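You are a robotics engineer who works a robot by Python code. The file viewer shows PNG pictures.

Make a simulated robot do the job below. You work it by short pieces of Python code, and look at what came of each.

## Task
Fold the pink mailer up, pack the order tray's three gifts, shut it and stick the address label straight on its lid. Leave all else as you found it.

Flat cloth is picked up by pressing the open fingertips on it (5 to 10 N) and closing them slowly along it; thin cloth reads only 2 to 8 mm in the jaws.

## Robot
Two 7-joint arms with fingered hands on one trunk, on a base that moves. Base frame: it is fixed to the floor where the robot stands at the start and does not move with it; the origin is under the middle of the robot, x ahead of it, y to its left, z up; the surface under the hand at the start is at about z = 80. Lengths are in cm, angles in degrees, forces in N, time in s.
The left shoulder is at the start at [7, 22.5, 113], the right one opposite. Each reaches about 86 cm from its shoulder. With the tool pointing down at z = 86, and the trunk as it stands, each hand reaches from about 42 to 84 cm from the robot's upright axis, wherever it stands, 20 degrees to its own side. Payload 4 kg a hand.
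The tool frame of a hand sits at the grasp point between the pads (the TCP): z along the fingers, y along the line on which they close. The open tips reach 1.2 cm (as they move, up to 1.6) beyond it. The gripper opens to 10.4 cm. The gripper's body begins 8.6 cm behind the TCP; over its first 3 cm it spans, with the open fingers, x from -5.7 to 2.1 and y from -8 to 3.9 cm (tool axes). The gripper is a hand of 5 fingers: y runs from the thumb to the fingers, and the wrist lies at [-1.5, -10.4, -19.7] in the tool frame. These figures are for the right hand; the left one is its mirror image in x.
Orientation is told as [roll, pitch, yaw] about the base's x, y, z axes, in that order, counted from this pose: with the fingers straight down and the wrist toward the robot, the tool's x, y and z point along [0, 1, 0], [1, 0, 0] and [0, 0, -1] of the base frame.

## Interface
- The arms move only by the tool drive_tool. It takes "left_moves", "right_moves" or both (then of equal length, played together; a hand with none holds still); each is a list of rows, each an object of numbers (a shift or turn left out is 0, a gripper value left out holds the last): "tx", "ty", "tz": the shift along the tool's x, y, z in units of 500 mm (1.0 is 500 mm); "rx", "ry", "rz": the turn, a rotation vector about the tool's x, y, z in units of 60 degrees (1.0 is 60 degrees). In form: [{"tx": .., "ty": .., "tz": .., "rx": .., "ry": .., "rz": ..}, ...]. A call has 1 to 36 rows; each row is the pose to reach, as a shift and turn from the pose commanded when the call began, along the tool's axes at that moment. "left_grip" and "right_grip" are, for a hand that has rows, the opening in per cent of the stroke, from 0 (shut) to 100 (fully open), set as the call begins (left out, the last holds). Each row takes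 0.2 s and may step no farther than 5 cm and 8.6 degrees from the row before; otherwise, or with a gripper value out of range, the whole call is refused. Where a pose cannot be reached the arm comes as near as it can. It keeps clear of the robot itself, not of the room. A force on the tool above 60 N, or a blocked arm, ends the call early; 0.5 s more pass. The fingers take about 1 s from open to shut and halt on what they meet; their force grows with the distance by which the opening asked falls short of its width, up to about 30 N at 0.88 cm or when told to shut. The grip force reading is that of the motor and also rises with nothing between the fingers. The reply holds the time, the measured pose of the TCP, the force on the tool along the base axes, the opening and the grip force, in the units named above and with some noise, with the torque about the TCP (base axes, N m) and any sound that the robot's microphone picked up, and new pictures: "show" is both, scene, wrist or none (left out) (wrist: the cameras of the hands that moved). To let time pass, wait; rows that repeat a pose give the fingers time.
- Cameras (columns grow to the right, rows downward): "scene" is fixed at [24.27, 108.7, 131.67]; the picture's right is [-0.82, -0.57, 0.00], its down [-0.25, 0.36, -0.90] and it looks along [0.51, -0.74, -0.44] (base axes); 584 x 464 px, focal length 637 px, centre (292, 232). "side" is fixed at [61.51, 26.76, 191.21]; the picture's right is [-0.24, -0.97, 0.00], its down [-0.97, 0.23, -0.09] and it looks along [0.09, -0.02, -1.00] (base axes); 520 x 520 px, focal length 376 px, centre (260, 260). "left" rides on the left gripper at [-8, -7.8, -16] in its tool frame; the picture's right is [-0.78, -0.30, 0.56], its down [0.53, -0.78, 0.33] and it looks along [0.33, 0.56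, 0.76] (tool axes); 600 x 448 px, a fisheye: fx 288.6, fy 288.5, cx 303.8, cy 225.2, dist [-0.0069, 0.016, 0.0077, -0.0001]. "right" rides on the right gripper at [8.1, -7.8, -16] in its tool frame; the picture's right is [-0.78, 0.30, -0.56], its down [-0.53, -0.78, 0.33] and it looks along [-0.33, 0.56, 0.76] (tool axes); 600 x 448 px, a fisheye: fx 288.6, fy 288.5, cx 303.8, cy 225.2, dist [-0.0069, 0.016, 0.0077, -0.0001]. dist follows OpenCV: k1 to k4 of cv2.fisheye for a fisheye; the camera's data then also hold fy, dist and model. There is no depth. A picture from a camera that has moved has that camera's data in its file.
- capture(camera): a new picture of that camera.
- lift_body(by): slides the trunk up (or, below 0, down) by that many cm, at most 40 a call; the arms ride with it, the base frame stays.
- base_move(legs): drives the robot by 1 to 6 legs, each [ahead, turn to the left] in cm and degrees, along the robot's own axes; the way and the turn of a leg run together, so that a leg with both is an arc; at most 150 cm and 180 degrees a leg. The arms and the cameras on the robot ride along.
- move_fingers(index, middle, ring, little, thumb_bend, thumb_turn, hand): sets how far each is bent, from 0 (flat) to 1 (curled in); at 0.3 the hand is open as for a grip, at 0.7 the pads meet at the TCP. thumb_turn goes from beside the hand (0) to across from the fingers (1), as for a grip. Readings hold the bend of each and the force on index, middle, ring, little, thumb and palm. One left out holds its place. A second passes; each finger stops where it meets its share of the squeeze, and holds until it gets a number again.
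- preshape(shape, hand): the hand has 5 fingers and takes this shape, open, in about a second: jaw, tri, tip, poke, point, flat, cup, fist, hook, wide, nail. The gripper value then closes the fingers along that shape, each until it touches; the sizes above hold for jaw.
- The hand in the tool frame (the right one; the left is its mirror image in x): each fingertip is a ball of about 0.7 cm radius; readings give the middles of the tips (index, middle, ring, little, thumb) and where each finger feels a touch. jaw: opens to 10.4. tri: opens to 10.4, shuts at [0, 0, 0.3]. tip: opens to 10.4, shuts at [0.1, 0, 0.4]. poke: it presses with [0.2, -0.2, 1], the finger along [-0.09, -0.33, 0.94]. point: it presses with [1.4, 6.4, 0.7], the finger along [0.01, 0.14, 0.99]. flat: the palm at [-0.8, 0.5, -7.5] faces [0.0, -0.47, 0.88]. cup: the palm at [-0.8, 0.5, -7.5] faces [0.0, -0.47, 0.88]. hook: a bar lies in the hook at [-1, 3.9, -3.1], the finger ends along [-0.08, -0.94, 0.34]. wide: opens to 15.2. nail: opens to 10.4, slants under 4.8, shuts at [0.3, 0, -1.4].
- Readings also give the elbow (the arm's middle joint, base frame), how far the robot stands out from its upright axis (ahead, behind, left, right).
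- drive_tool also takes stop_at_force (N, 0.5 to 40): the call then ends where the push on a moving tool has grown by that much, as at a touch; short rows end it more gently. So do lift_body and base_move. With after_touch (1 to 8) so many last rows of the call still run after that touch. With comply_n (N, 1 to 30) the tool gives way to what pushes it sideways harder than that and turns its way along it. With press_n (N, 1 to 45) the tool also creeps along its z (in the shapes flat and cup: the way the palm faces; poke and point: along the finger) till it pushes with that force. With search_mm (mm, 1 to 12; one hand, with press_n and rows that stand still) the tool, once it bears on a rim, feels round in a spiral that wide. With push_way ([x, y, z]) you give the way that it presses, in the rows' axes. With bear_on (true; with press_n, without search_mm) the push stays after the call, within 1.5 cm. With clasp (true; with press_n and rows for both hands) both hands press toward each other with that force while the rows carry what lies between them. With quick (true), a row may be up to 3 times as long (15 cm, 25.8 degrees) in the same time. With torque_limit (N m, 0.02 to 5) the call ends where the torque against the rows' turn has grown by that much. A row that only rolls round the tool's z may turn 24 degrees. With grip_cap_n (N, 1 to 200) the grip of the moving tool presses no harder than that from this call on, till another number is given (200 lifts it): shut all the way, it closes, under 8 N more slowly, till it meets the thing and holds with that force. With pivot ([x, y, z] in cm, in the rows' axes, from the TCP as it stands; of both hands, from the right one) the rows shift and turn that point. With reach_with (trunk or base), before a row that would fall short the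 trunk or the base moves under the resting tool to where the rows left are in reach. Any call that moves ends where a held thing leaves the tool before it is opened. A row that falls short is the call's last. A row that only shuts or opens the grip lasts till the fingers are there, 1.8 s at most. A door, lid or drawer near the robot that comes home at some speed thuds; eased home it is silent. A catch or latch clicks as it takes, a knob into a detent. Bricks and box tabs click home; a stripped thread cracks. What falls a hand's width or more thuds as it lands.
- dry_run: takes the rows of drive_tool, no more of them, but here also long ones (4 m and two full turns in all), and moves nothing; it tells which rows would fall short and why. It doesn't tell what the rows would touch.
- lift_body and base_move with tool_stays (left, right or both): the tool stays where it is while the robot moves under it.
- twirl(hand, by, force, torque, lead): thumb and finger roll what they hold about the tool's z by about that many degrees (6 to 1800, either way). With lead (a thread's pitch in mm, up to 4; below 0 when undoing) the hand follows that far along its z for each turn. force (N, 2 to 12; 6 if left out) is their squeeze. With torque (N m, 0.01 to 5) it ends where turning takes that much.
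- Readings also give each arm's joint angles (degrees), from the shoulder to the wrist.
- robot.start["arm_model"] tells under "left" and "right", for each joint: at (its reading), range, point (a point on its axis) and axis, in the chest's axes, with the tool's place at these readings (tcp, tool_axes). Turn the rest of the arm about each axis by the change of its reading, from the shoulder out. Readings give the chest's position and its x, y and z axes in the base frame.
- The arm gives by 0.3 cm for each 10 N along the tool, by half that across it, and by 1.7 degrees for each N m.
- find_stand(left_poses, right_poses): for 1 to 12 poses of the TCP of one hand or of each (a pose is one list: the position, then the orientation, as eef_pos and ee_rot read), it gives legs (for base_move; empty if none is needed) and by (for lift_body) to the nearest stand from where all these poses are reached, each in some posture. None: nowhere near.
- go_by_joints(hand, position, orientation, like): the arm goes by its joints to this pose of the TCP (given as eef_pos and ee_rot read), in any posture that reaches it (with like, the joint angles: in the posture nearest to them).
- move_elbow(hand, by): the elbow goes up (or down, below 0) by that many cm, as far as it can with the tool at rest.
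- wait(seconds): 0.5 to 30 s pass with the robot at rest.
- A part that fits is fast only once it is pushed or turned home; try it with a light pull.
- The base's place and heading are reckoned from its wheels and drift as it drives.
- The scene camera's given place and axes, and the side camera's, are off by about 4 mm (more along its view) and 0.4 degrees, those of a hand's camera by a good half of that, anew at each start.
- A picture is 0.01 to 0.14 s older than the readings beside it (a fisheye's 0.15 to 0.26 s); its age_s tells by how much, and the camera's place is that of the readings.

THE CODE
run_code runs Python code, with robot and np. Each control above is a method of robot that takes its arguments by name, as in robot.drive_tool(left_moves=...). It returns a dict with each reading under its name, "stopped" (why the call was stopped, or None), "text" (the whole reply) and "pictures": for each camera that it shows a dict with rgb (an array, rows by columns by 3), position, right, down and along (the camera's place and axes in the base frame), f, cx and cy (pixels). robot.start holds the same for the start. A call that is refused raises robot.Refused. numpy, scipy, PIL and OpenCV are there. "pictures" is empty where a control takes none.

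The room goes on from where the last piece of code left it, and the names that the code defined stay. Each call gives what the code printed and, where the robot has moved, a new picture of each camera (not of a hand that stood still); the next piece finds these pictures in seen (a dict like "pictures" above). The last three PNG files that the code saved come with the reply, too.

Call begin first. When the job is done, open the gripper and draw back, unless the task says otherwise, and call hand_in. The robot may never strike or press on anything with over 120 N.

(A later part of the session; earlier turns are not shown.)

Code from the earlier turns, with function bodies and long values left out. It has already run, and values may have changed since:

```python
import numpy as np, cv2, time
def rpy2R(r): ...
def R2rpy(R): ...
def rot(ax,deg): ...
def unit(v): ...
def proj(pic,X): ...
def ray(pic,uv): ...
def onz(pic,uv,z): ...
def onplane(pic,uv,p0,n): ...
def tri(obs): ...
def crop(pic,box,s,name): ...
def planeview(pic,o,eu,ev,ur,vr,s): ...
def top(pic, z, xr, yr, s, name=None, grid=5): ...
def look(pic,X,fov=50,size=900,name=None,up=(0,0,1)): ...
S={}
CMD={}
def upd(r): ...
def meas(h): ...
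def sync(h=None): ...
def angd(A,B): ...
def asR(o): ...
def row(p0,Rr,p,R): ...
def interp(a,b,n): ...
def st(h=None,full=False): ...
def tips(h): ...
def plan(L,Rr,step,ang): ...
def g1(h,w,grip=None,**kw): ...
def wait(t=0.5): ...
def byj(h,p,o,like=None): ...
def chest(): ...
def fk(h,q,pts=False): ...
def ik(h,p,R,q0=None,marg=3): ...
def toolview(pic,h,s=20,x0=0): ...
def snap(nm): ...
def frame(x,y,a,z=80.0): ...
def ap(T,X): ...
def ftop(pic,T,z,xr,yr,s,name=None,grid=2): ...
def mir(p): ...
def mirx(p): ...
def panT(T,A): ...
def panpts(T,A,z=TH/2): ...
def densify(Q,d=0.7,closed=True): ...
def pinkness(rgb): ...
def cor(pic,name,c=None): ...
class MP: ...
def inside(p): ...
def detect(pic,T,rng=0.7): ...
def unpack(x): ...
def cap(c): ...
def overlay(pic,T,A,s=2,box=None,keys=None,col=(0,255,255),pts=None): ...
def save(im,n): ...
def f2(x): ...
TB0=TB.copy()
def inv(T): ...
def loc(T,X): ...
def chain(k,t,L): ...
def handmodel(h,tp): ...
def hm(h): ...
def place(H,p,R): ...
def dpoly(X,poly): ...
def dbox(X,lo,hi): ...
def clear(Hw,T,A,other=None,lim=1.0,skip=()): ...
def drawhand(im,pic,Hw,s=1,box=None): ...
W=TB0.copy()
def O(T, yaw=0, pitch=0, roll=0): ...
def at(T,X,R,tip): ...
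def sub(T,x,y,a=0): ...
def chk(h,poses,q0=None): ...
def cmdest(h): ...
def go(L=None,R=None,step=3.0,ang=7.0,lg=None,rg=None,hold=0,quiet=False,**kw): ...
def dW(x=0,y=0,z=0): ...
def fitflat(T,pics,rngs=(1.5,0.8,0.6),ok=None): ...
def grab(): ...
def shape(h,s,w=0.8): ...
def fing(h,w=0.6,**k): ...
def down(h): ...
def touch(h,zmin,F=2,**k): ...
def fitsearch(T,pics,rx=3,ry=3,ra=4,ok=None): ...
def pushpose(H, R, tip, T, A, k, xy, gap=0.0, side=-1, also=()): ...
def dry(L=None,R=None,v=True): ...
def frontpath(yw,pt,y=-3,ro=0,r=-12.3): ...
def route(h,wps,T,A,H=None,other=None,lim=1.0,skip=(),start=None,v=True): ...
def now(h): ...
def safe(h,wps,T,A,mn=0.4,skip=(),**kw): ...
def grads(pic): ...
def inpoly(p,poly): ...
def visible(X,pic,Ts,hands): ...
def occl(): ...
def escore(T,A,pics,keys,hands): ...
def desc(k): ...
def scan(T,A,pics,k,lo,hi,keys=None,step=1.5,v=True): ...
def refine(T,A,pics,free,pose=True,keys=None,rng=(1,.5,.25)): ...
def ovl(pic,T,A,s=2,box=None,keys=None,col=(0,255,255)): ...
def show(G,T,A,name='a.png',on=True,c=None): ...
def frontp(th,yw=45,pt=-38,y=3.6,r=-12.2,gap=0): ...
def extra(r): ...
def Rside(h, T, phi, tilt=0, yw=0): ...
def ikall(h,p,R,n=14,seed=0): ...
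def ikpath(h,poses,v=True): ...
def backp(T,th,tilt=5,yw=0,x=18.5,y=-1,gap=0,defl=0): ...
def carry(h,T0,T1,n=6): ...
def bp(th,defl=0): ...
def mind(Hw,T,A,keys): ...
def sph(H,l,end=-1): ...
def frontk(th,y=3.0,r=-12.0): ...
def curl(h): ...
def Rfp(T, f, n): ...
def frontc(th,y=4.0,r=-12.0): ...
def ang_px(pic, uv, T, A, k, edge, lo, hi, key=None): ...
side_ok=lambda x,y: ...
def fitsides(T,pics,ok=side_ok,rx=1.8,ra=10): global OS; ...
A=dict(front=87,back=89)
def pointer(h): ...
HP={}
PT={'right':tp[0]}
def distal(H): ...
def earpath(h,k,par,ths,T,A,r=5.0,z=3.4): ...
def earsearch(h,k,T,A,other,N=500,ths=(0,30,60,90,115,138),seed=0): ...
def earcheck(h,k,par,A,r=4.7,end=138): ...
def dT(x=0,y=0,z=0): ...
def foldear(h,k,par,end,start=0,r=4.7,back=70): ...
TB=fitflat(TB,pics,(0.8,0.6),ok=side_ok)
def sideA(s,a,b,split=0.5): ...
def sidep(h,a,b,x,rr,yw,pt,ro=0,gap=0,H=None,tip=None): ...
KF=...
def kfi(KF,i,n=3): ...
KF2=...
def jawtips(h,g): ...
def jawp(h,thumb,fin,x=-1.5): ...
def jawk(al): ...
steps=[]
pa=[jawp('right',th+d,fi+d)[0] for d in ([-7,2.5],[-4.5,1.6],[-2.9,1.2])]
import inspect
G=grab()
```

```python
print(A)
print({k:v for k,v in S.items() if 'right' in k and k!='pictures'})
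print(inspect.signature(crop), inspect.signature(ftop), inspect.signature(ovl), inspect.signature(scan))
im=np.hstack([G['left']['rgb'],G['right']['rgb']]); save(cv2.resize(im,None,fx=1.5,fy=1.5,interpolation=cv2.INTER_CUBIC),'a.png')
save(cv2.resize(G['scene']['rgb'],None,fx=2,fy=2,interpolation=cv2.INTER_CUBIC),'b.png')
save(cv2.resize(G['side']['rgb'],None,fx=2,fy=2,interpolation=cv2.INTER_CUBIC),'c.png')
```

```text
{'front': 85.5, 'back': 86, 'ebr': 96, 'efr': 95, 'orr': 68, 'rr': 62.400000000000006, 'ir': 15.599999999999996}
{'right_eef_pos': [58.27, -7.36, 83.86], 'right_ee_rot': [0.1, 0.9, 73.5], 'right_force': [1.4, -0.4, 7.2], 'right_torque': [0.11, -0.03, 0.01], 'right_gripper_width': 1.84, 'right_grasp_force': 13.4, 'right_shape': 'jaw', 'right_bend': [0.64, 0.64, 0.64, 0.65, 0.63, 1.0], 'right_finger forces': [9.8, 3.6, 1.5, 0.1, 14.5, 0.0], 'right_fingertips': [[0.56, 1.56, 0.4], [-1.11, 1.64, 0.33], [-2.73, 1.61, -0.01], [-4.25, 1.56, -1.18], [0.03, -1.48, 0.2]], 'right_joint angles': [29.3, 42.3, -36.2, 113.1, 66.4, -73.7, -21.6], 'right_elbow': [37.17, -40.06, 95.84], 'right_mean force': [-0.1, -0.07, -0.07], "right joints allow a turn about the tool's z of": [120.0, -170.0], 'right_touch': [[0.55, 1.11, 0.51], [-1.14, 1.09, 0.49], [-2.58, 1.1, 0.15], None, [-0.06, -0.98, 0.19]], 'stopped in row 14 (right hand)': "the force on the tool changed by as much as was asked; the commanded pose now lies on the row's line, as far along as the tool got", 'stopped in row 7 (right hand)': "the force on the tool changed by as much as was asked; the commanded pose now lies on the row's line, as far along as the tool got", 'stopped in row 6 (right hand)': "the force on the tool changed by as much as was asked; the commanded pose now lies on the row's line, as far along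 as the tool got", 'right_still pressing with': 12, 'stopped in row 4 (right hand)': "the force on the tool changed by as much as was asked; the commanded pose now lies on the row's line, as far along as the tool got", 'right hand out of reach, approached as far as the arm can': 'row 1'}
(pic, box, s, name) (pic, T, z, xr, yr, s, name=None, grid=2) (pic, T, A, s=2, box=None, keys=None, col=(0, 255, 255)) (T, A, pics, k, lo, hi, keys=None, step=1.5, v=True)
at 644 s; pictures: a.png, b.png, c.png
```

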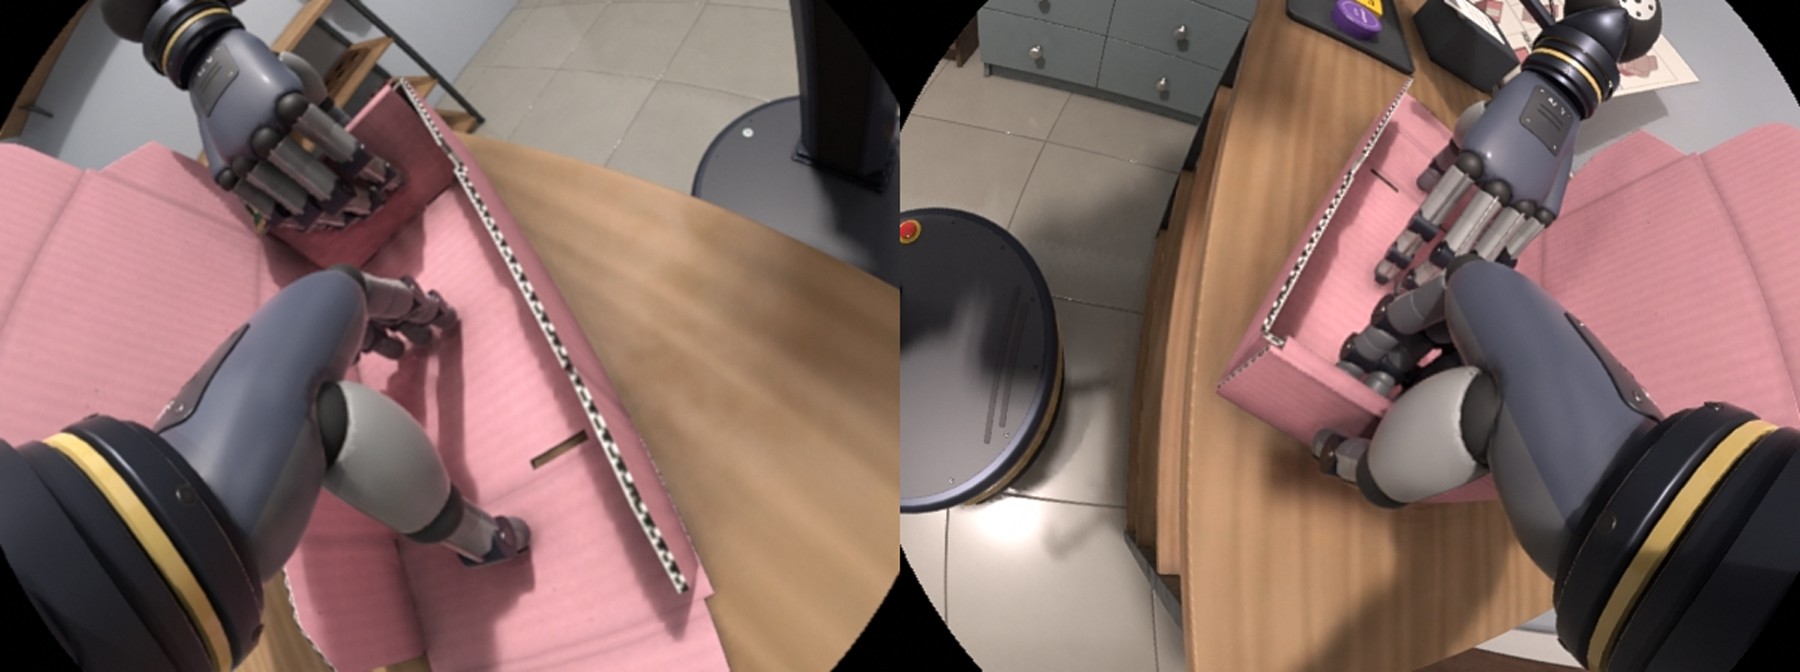

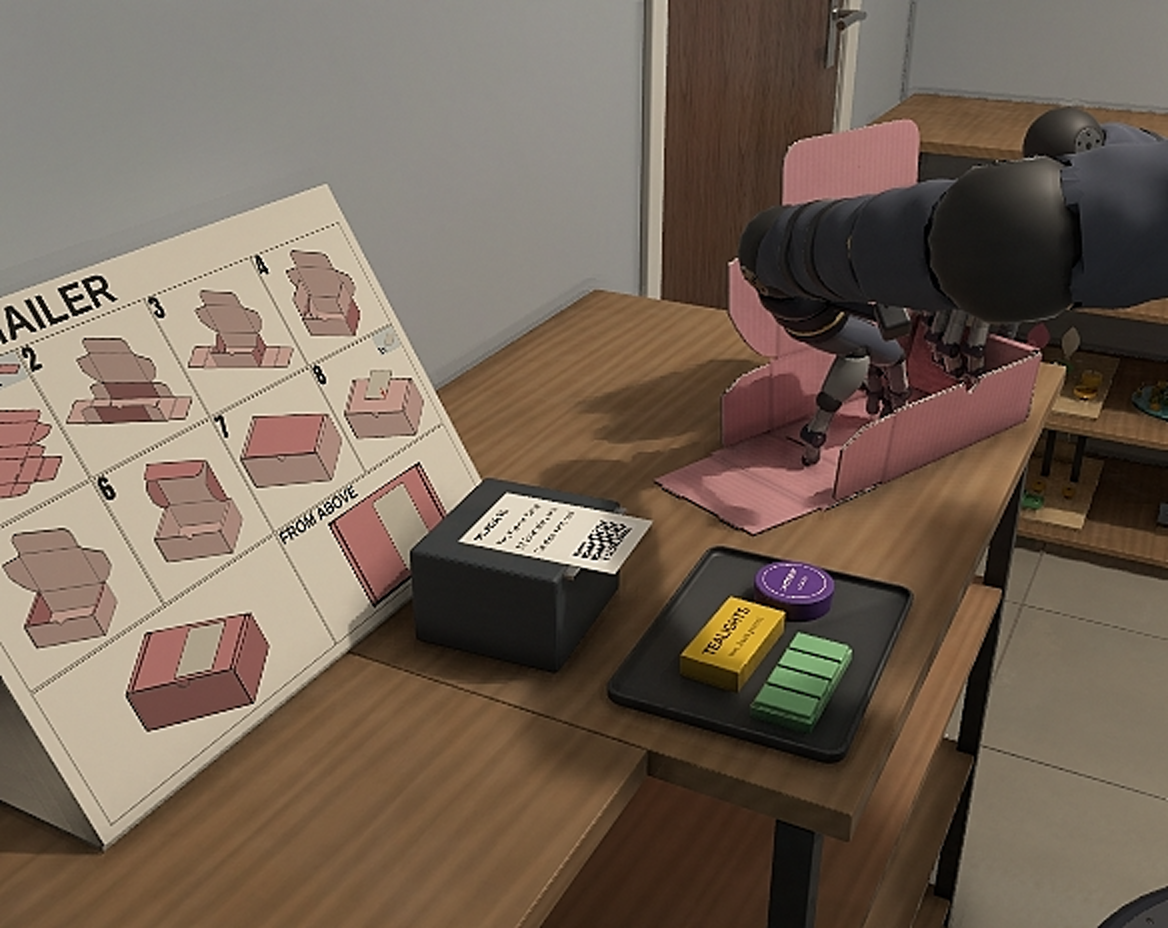

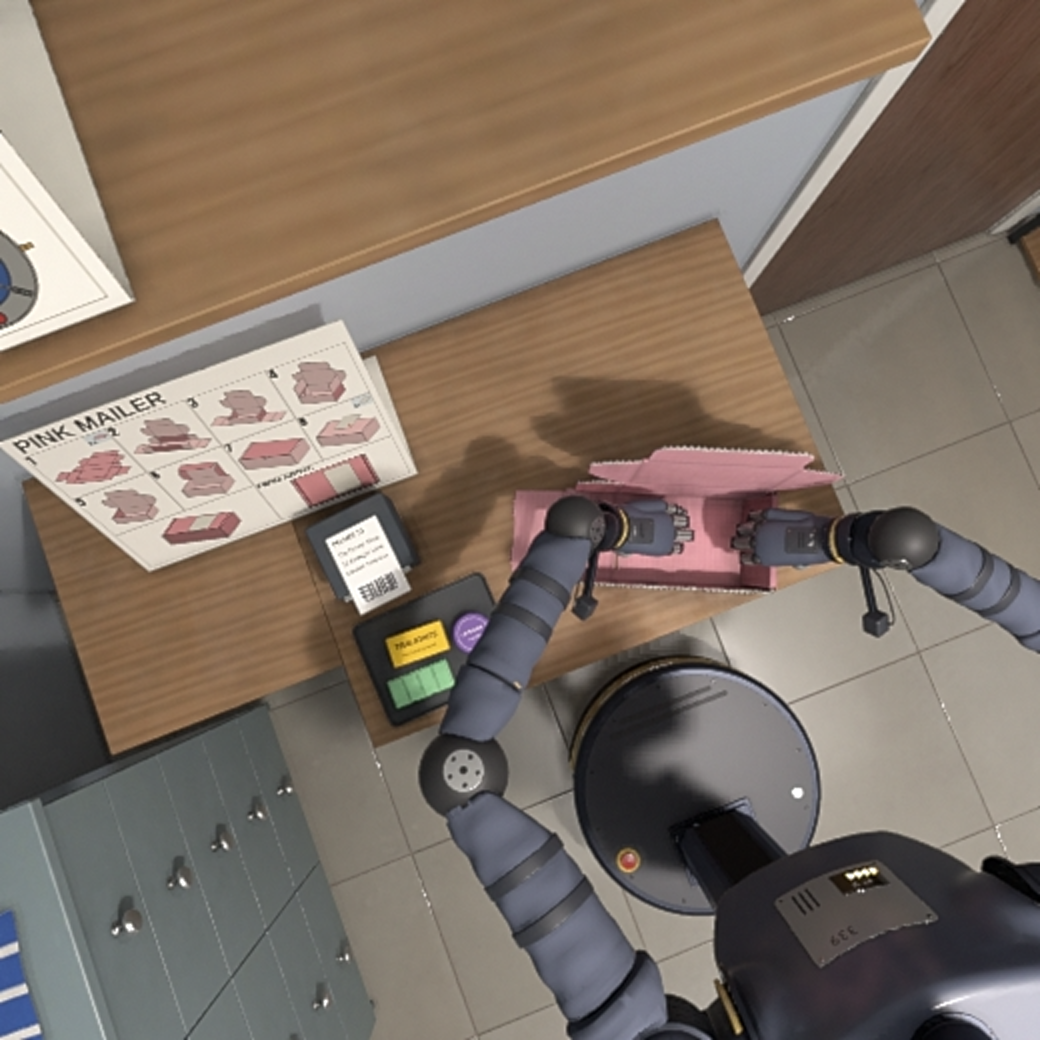

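```python
print(loc(TB,CMD['right'][0]), loc(TB,meas('right')[0]), loc(TB,steps[-1][1][0]))
p=steps[-1][1][0].copy(); p[2]=83.75
r=g1('right',(p,steps[-1][1][1]),grip=8,step=0.2,hold=3)
print(r['text'])
```

```text
[ -1.49 -10.11   3.55] [ -1.46 -10.01   3.86] [ -1.5  -10.49   3.34]
R p [58.04 -7.77 83.86] rpy [-0.1  2.1 73.6] F [ 1.7 -0.9  2.5] w 1.42 ff [10.2, 5.0, 1.7, 0.0, 16.2, 0.1] j [ 30  42 -37 113  66 -75 -21]
time_s: 647.8
left_eef_pos: [64.33, 8.63, 81.37]
left_ee_rot: [4.1, -1.0, -106.7]
left_force: [-0.4, 0.7, 13.5]
left_mean force: [-0.51, 0.45, 13.9]
left_still pressing with: 14
left_torque: [-0.49, 0.05, -0.03]
left_gripper_width: 8.97
left_grasp_force: 0.1
left_shape: jaw
left_bend: [0.31, 0.3, 0.3, 0.3, 0.38, 0.97]
left_finger forces: [0.0, 10.9, 0.0, 0.0, 2.9, 0.1]
left_fingertips: [[-0.58, 5.79, 0.28], [1.12, 5.88, 0.44], [2.87, 5.9, 0.07], [4.27, 5.6, -1.96], [-0.11, -5.6, 0.12]]
left_touch: [-, [0.69, 6.09, 1.07], -, -, [-0.56, -6.22, 0.85]]
left_joint angles: [78.6, 20.1, -100.5, 68.0, 124.3, -57.7, -82.9]
left_elbow: [44.36, 37.11, 110.27]
right_eef_pos: [58.04, -7.77, 83.86]
right_ee_rot: [-0.1, 2.1, 73.6]
right_force: [1.7, -0.9, 2.5]
right_mean force: [1.31, -0.26, 2.44]
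right_torque: [0.07, -0.01, 0.07]
right_gripper_width: 1.42
right_grasp_force: 22.5
right_shape: jaw
right_bend: [0.67, 0.67, 0.67, 0.66, 0.65, 1.0]
right_finger forces: [10.2, 5.0, 1.7, 0.0, 16.2, 0.1]
right_fingertips: [[0.61, 1.24, 0.28], [-1.1, 1.24, 0.19], [-2.81, 1.32, -0.07], [-4.26, 1.39, -1.24], [-0.05, -1.07, 0.18]]
right_touch: [[0.67, 0.8, 0.41], [-1.08, 0.82, 0.29], [-2.73, 0.86, 0.07], -, [-0.03, -0.57, 0.09]]
right_joint angles: [29.7, 42.5, -36.6, 113.3, 66.0, -74.9, -21.2]
right_elbow: [37.16, -40.13, 95.48]
right joints allow a turn about the tool's z of: [110.0, -180.0]
trunk travel left (down, up): [-66.2, 27.8]
robot x, y, heading: [10.78, 0.52, 7.6]
stands out: [64.2, 27.0, 39.4, 52.0]
chest position: [10.67, 0.69, 116.71]
chest axes: [[0.9915, 0.13, 0.0015], [-0.13, 0.9915, -0.0001], [-0.0015, -0.0001, 1.0]]
at 648 s; pictures: scene, right, side
```

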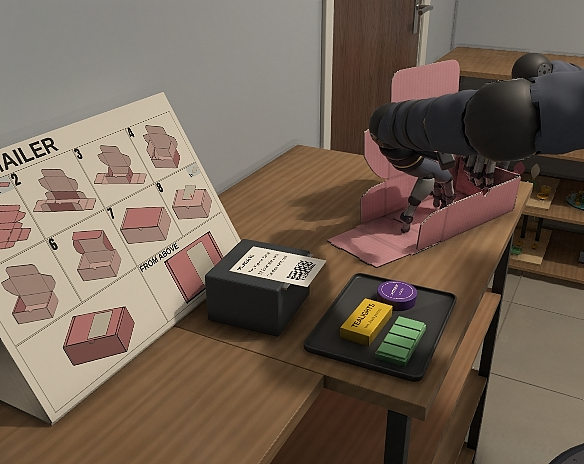

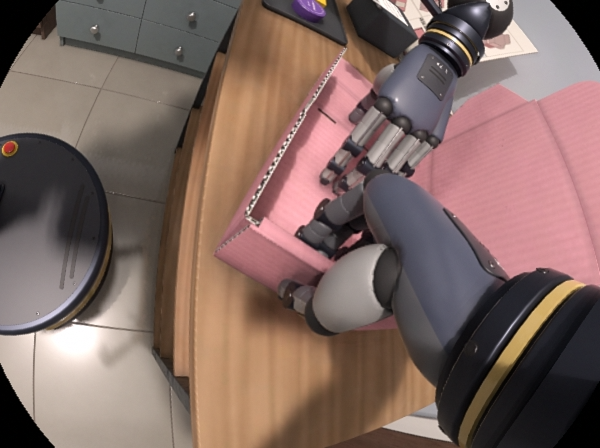

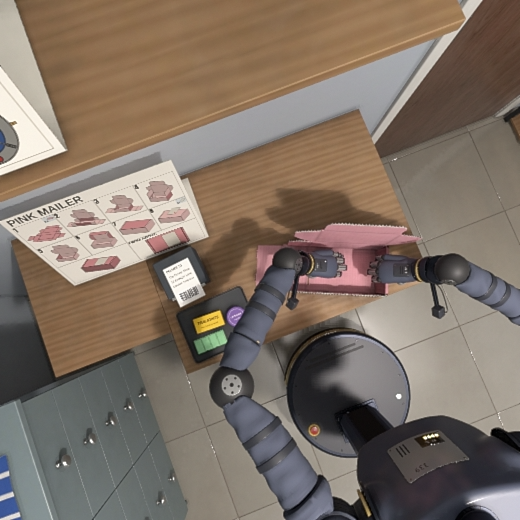

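```python
r=g1('right',(None,None),grip=0,hold=6)
print([l for l in r['text'].split('\n') if not l.startswith('left_')])
G=grab()
crop(G['left'],(130,60,330,210),5,'a.png'); crop(G['right'],(200,160,400,330),5,'b.png')
```

```text
R p [57.96 -7.83 83.77] rpy [ 0.1  2.4 73.6] F [ 0.4 -0.9  2.3] w 0.93 ff [14.1, 6.8, 1.6, 1.1, 24.4, 0.0] j [ 30  43 -37 113  66 -75 -21]
['time_s: 651.4', 'right_eef_pos: [57.96, -7.83, 83.77]', 'right_ee_rot: [0.1, 2.4, 73.6]', 'right_force: [0.4, -0.9, 2.3]', 'right_mean force: [0.82, -0.8, 2.88]', 'right_torque: [-0.01, 0.02, 0.05]', 'right_gripper_width: 0.93', 'right_grasp_force: 30.1', 'right_shape: jaw', 'right_bend: [0.69, 0.69, 0.68, 0.7, 0.67, 1.0]', 'right_finger forces: [14.1, 6.8, 1.6, 1.1, 24.4, 0.0]', 'right_fingertips: [[0.71, 0.99, 0.22], [-1.02, 0.98, 0.23], [-2.76, 1.08, -0.18], [-4.37, 1.03, -1.24], [0.19, -0.82, 0.19]]', 'right_touch: [[0.73, 0.56, 0.38], [-0.97, 0.64, 0.27], [-2.71, 0.55, -0.04], [-4.17, 0.56, -1.2], [0.13, -0.46, 0.06]]', 'right_joint angles: [29.8, 42.6, -36.6, 113.3, 66.1, -75.0, -21.2]', 'right_elbow: [37.34, -40.16, 95.85]', "right joints allow a turn about the tool's z of: [110.0, -180.0]", 'trunk travel left (down, up): [-66.2, 27.8]', 'robot x, y, heading: [10.78, 0.52, 7.6]', 'stands out: [64.2, 27.0, 39.4, 52.0]', 'chest position: [10.67, 0.67, 116.71]', 'chest axes: [[0.9915, 0.13, 0.0015], [-0.13, 0.9915, 0.0001], [-0.0015, -0.0003, 1.0]]']
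at 651 s; pictures: scene, right, side, a.png, b.png
```

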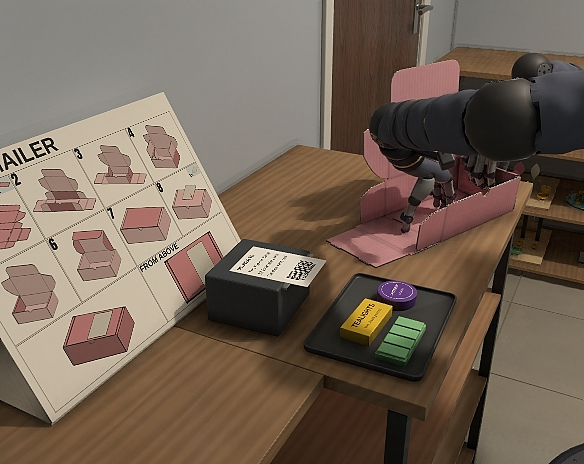

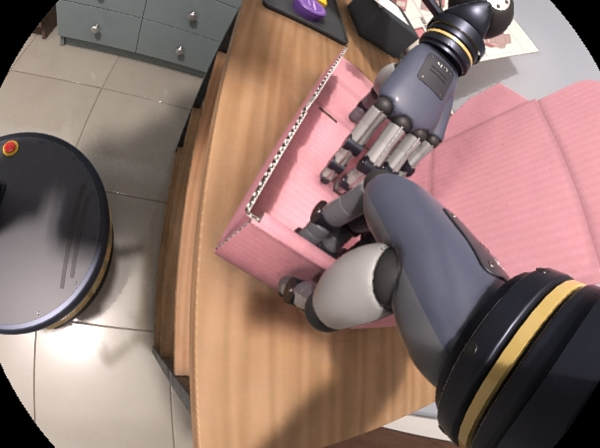

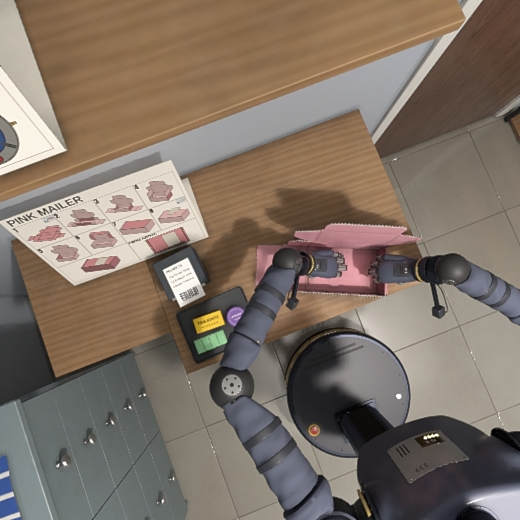

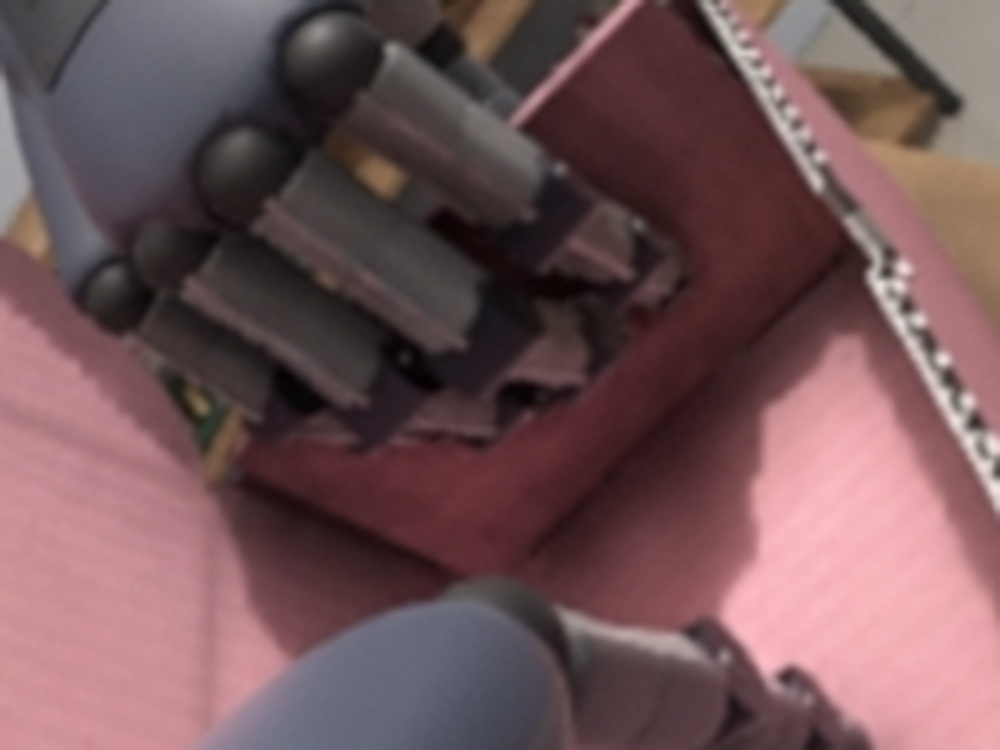

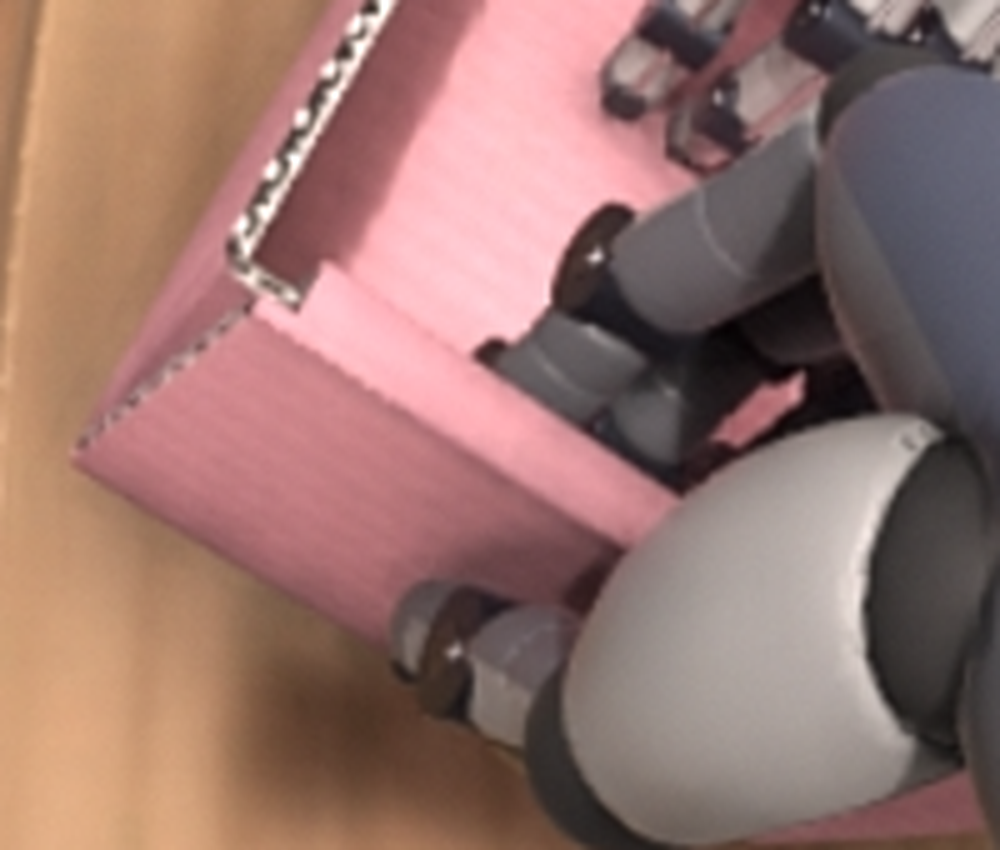

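```python
r=g1('right',(None,None),grip=14,hold=4)
p=CMD['right'][0].copy(); p[2]=82.0
r=g1('right',(p,None),step=0.3,stop_at_force=14,hold=1)
print(r['stopped'],S['right_touch'],loc(TB,tips('right')))
```

```text
>> heard: click, click
R p [58.15 -7.73 83.66] rpy [ 0.   2.4 73.5] F [ 0.3  0.7 -0.5] w 1.51 ff [0.2, 0.6, 0.0, 0.1, 0.3, 0.1] j [ 30  42 -37 113  66 -75 -21]
R p [58.06 -7.78 82.02] rpy [ 0.   2.4 73.5] F [-0.5  1.5  1.1] w 1.5 ff [0.5, 1.6, 0.0, 0.0, 0.2, 0.1] j [ 28  42 -37 112  65 -73 -23]
None [[0.69, 0.5, 0.29], [-0.91, 0.54, 0.2], None, None, None] [[ -2.33  -9.3    1.66]
 [ -0.55  -9.39   1.81]
 [  1.08  -9.26   2.04]
 [  2.79  -9.12   3.13]
 [ -1.56 -11.71   1.77]]
at 657 s; pictures: scene, right, side
```

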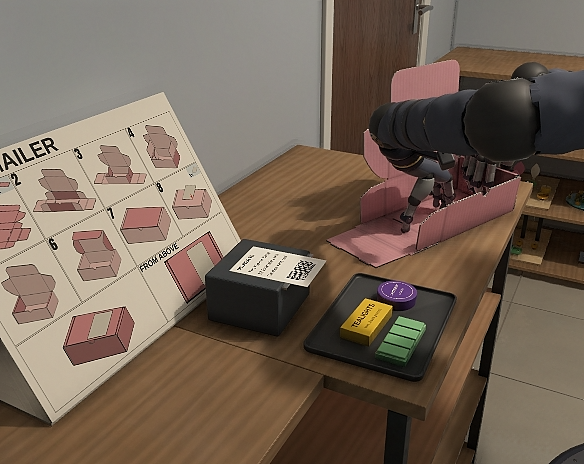

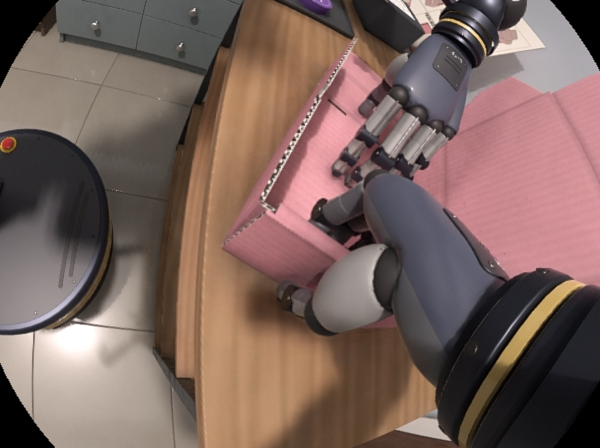

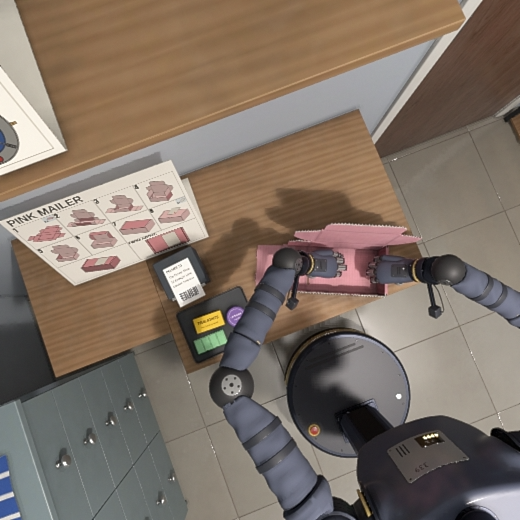

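```python
r=g1('right',(None,None),grip=0,hold=5,grip_cap_n=12)
r=g1('right',(None,None),grip=35,hold=4,grip_cap_n=200)
p=CMD['right'][0].copy(); p[2]=91
r=g1('right',(p,None),step=1.5,stop_at_force=6)
A.update(sideA('r',90,180)); A['ebr']=90; A['efr']=90
G=grab()
crop(G['left'],(130,40,330,210),5,'a.png'); 
im=ovl(G['right'],TB,A,s=2); print(type(im))
save(im,'b.png') if isinstance(im,np.ndarray) else im.save('b.png')
```

```text
R p [57.95 -7.87 81.87] rpy [ 0.   2.5 73.7] F [-0.2 -2.   0.9] w 0.91 ff [3.1, 2.4, 2.1, 0.4, 10.2, 0.0] j [ 28  42 -37 112  65 -73 -23]
R p [57.96 -8.   81.99] rpy [ 0.   2.5 73.4] F [-0.2 -0.1 -0.1] w 3.48 ff [0.1, 0.0, 0.1, 0.0, 0.1, 0.0] j [ 28  42 -37 112  65 -73 -23]
R p [58.08 -7.77 90.96] rpy [ 0.   2.5 73.4] F [-0.2  0.7  0. ] w 3.48 ff [0.1, 0.0, 0.1, 0.1, 0.0, 0.0] j [ 38  43 -34 117  72 -83 -15]
<class 'numpy.ndarray'>
at 667 s; pictures: scene, right, side, a.png, b.png
```

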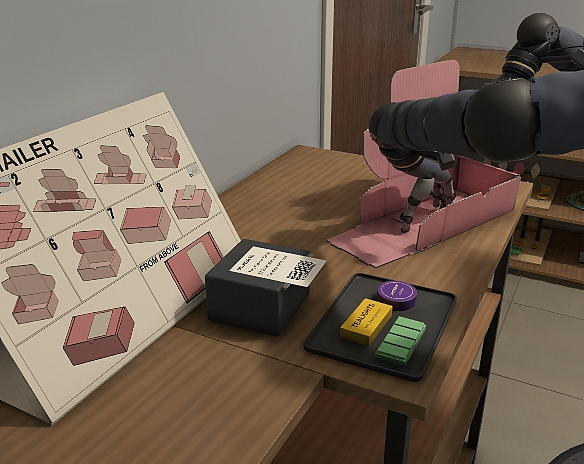

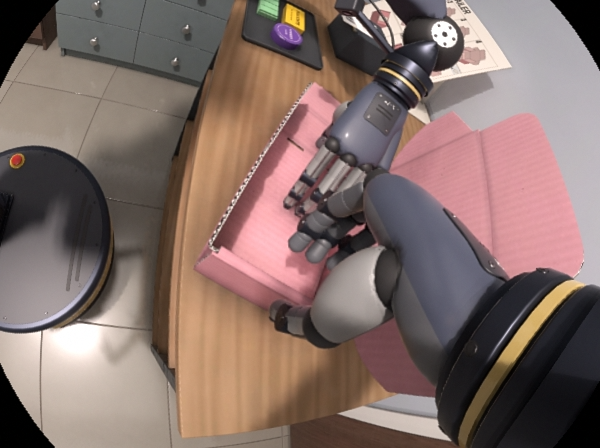

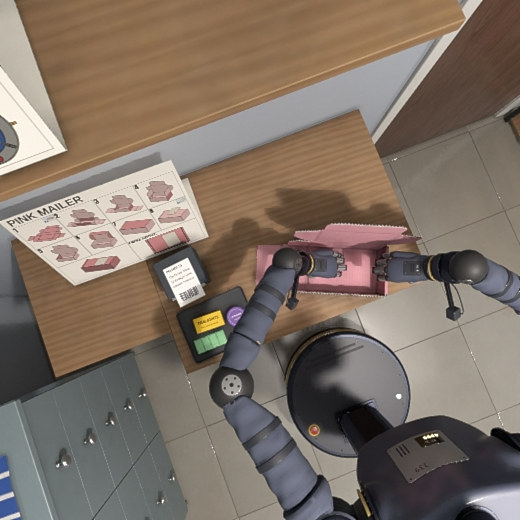

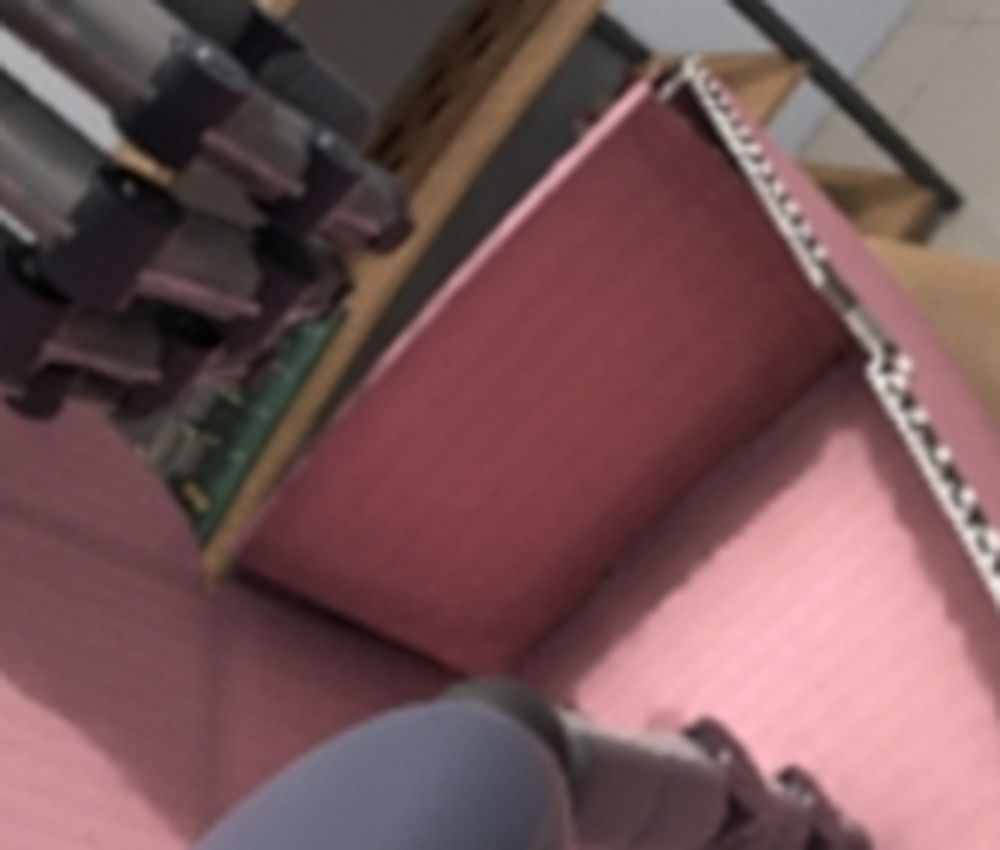

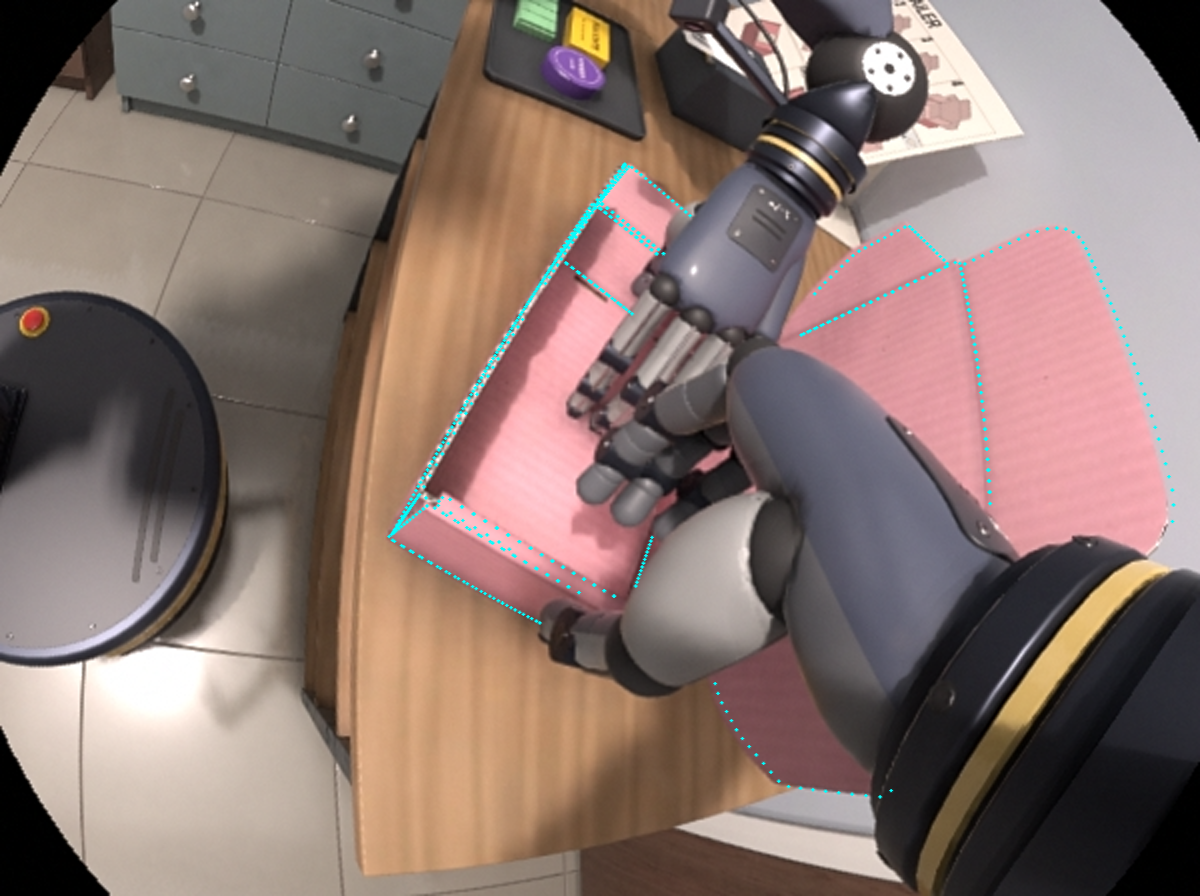

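```python
CMD['left']=cmdest('left')
p=CMD['left'][0]+[0,0,10.5]
safe('left',[(p,None)],TB,A,mn=-0.5,step=1.5,stop_at_force=20,skip=('base',))
safe('left',[(CMD['left'][0]+dT(-4,14,4),O(TB,-60,0,0))],TB,A,step=2.5)
HP['left'],t_=pointer('left'); PT['left']=t_[0]; print(PT)
G=grab()
TB=fitsides(TB,[G['scene'],G['side'],G['right'],G['left']])
show(G,TB,A)
```

```text
route l {'ol': (0.56, 'th3', 0), 'table': (0.71, 'th3', 0)}
   !! off left 0.5 1.1
L p [64.17  8.69 90.98] rpy [   3.6   -0.1 -106.6] F [-0.7  0.7  0.3] w 9.58 ff [0.0, 0.0, 0.0, 0.0, 0.1, 0.1] j [ 89  23 -99  75 126 -63 -74]
  route l {}
L p [64.56 23.06 94.89] rpy [  0.1  -0.2 -76.8] F [ 0.1  0.  -0.3] w 9.58 ff [0.0, 0.0, 0.0, 0.0, 0.1, 0.1] j [  96   45 -103   86  125  -57  -55]
{'right': array([ 1.01,  8.75, -1.42]), 'left': array([-0.98,  8.75, -1.51])}
fit in W [-6.69 -0.61] -24.48 [26, 13, 12, 28] 0.66
at 680 s; pictures: scene, left, side, a.png
```

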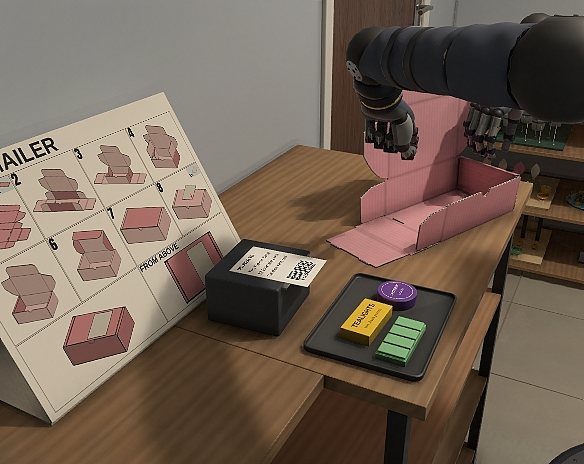

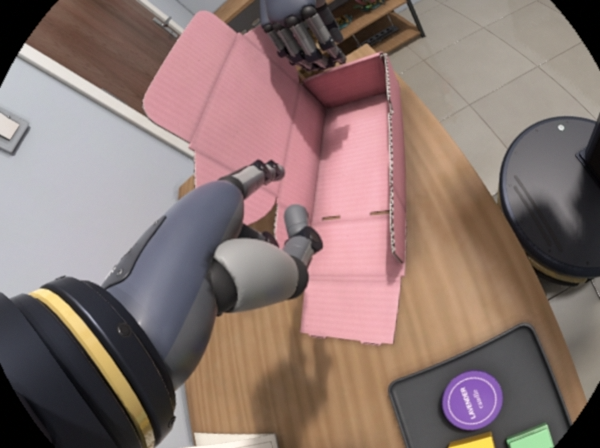

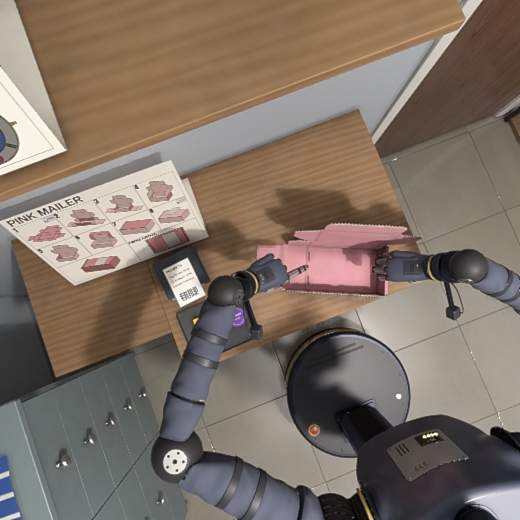

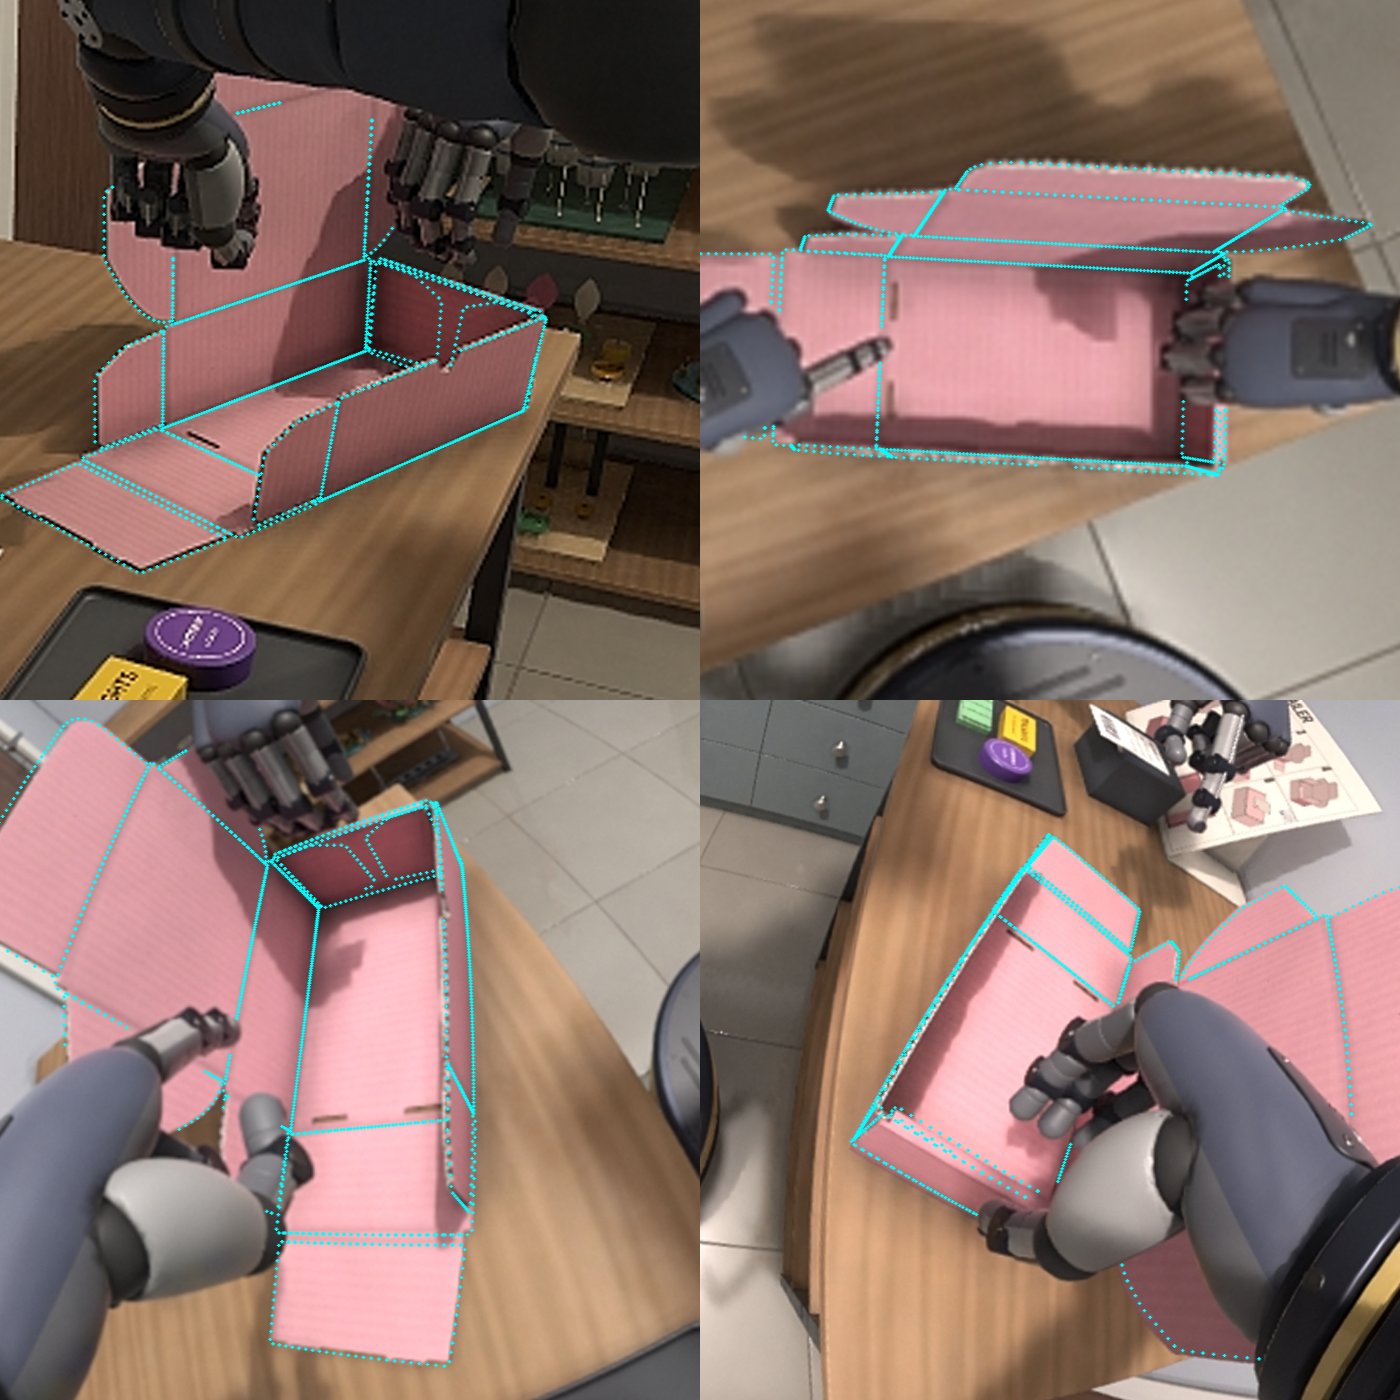

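```python
A['front']=87.5
AM=robot.start['arm_model']
for h in ('left','right'): 
    m=AM[h]; print(h,[j['range'] for j in (m['joints'] if 'joints' in m else [])] or list(m.keys()))
RNG={h:np.array([j['range'] for j in AM[h]['joints']],float) for h in ('left','right')}
def seqik(h,poses,q0):
    q=np.array(q0,float); we=0; wa=0; qs=[]; el=[]
    for p,R in poses:
        q,e,ea=ik(h,p,R,q); we=max(we,e); wa=max(wa,ea); qs.append(q); _,_,J=fk(h,q,True); el.append(loc(W,J[3]))
    qs=np.array(qs); mg=np.minimum(qs-RNG[h][:,0],RNG[h][:,1]-qs).min(0)
    return round(we,2),round(wa,1),mg.round().astype(int),np.array(el).round(),qs.round()
TB0=TB.copy()
def leftseqs():
    a=earpath('left','ebl',(-55,28,-35,0.3),(-14,0,30,60,90,115,136),TB,A,r=4.7)
    b=earpath('left','efl',(-90,20,10,0.2),(-14,0,30,60,90,115,139),TB,A,r=4.7)
    c=[sidep('left',*k) for k in KF[:4]+KF2]
    d=[jawp('left',*jawk(al))[0] for al in (-12,20,54,88)]
    return a,b,c,d
for (x,y,a) in [(-7,-4,20),(-7,-4,25),(-7,-4,30),(-7,-1,25),(-6,-2,32)]:
    TB=sub(W,x,y,a); print('---',x,y,a, 'flap corners',loc(W,ap(TB,[[6.5,25.8,0],[-6.5,25.8,0]])).round(1)[:,:2].tolist())
    for nm,sq in zip(('ebl','efl','side','jaw'),leftseqs()):
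        r=seqik('left',sq,[10,45,-10,104,80,-70,-30]); print(nm,r[:3],r[3][[0,-1]].tolist())
    for yw in (90,75):
        r=seqik('right',[(ap(TB,[-0.3,-4,1.3]),O(TB,yw,0,0))],S['right_joint angles']); print('hold',yw,r)
TB=TB0
```

```text
left ['at', 'range', 'point', 'axis', 'slides', 'tcp', 'tool_axes']
right ['at', 'range', 'point', 'axis', 'slides', 'tcp', 'tool_axes']
Traceback (most recent call last):
  File "code85", line 5, in <module>
    RNG={h:np.array([j['range'] for j in AM[h]['joints']],float) for h in ('left','right')}
                                         ~~~~~^^^^^^^^^^
KeyError: 'joints'
at 680 s; pictures: none, as the robot has not moved
```

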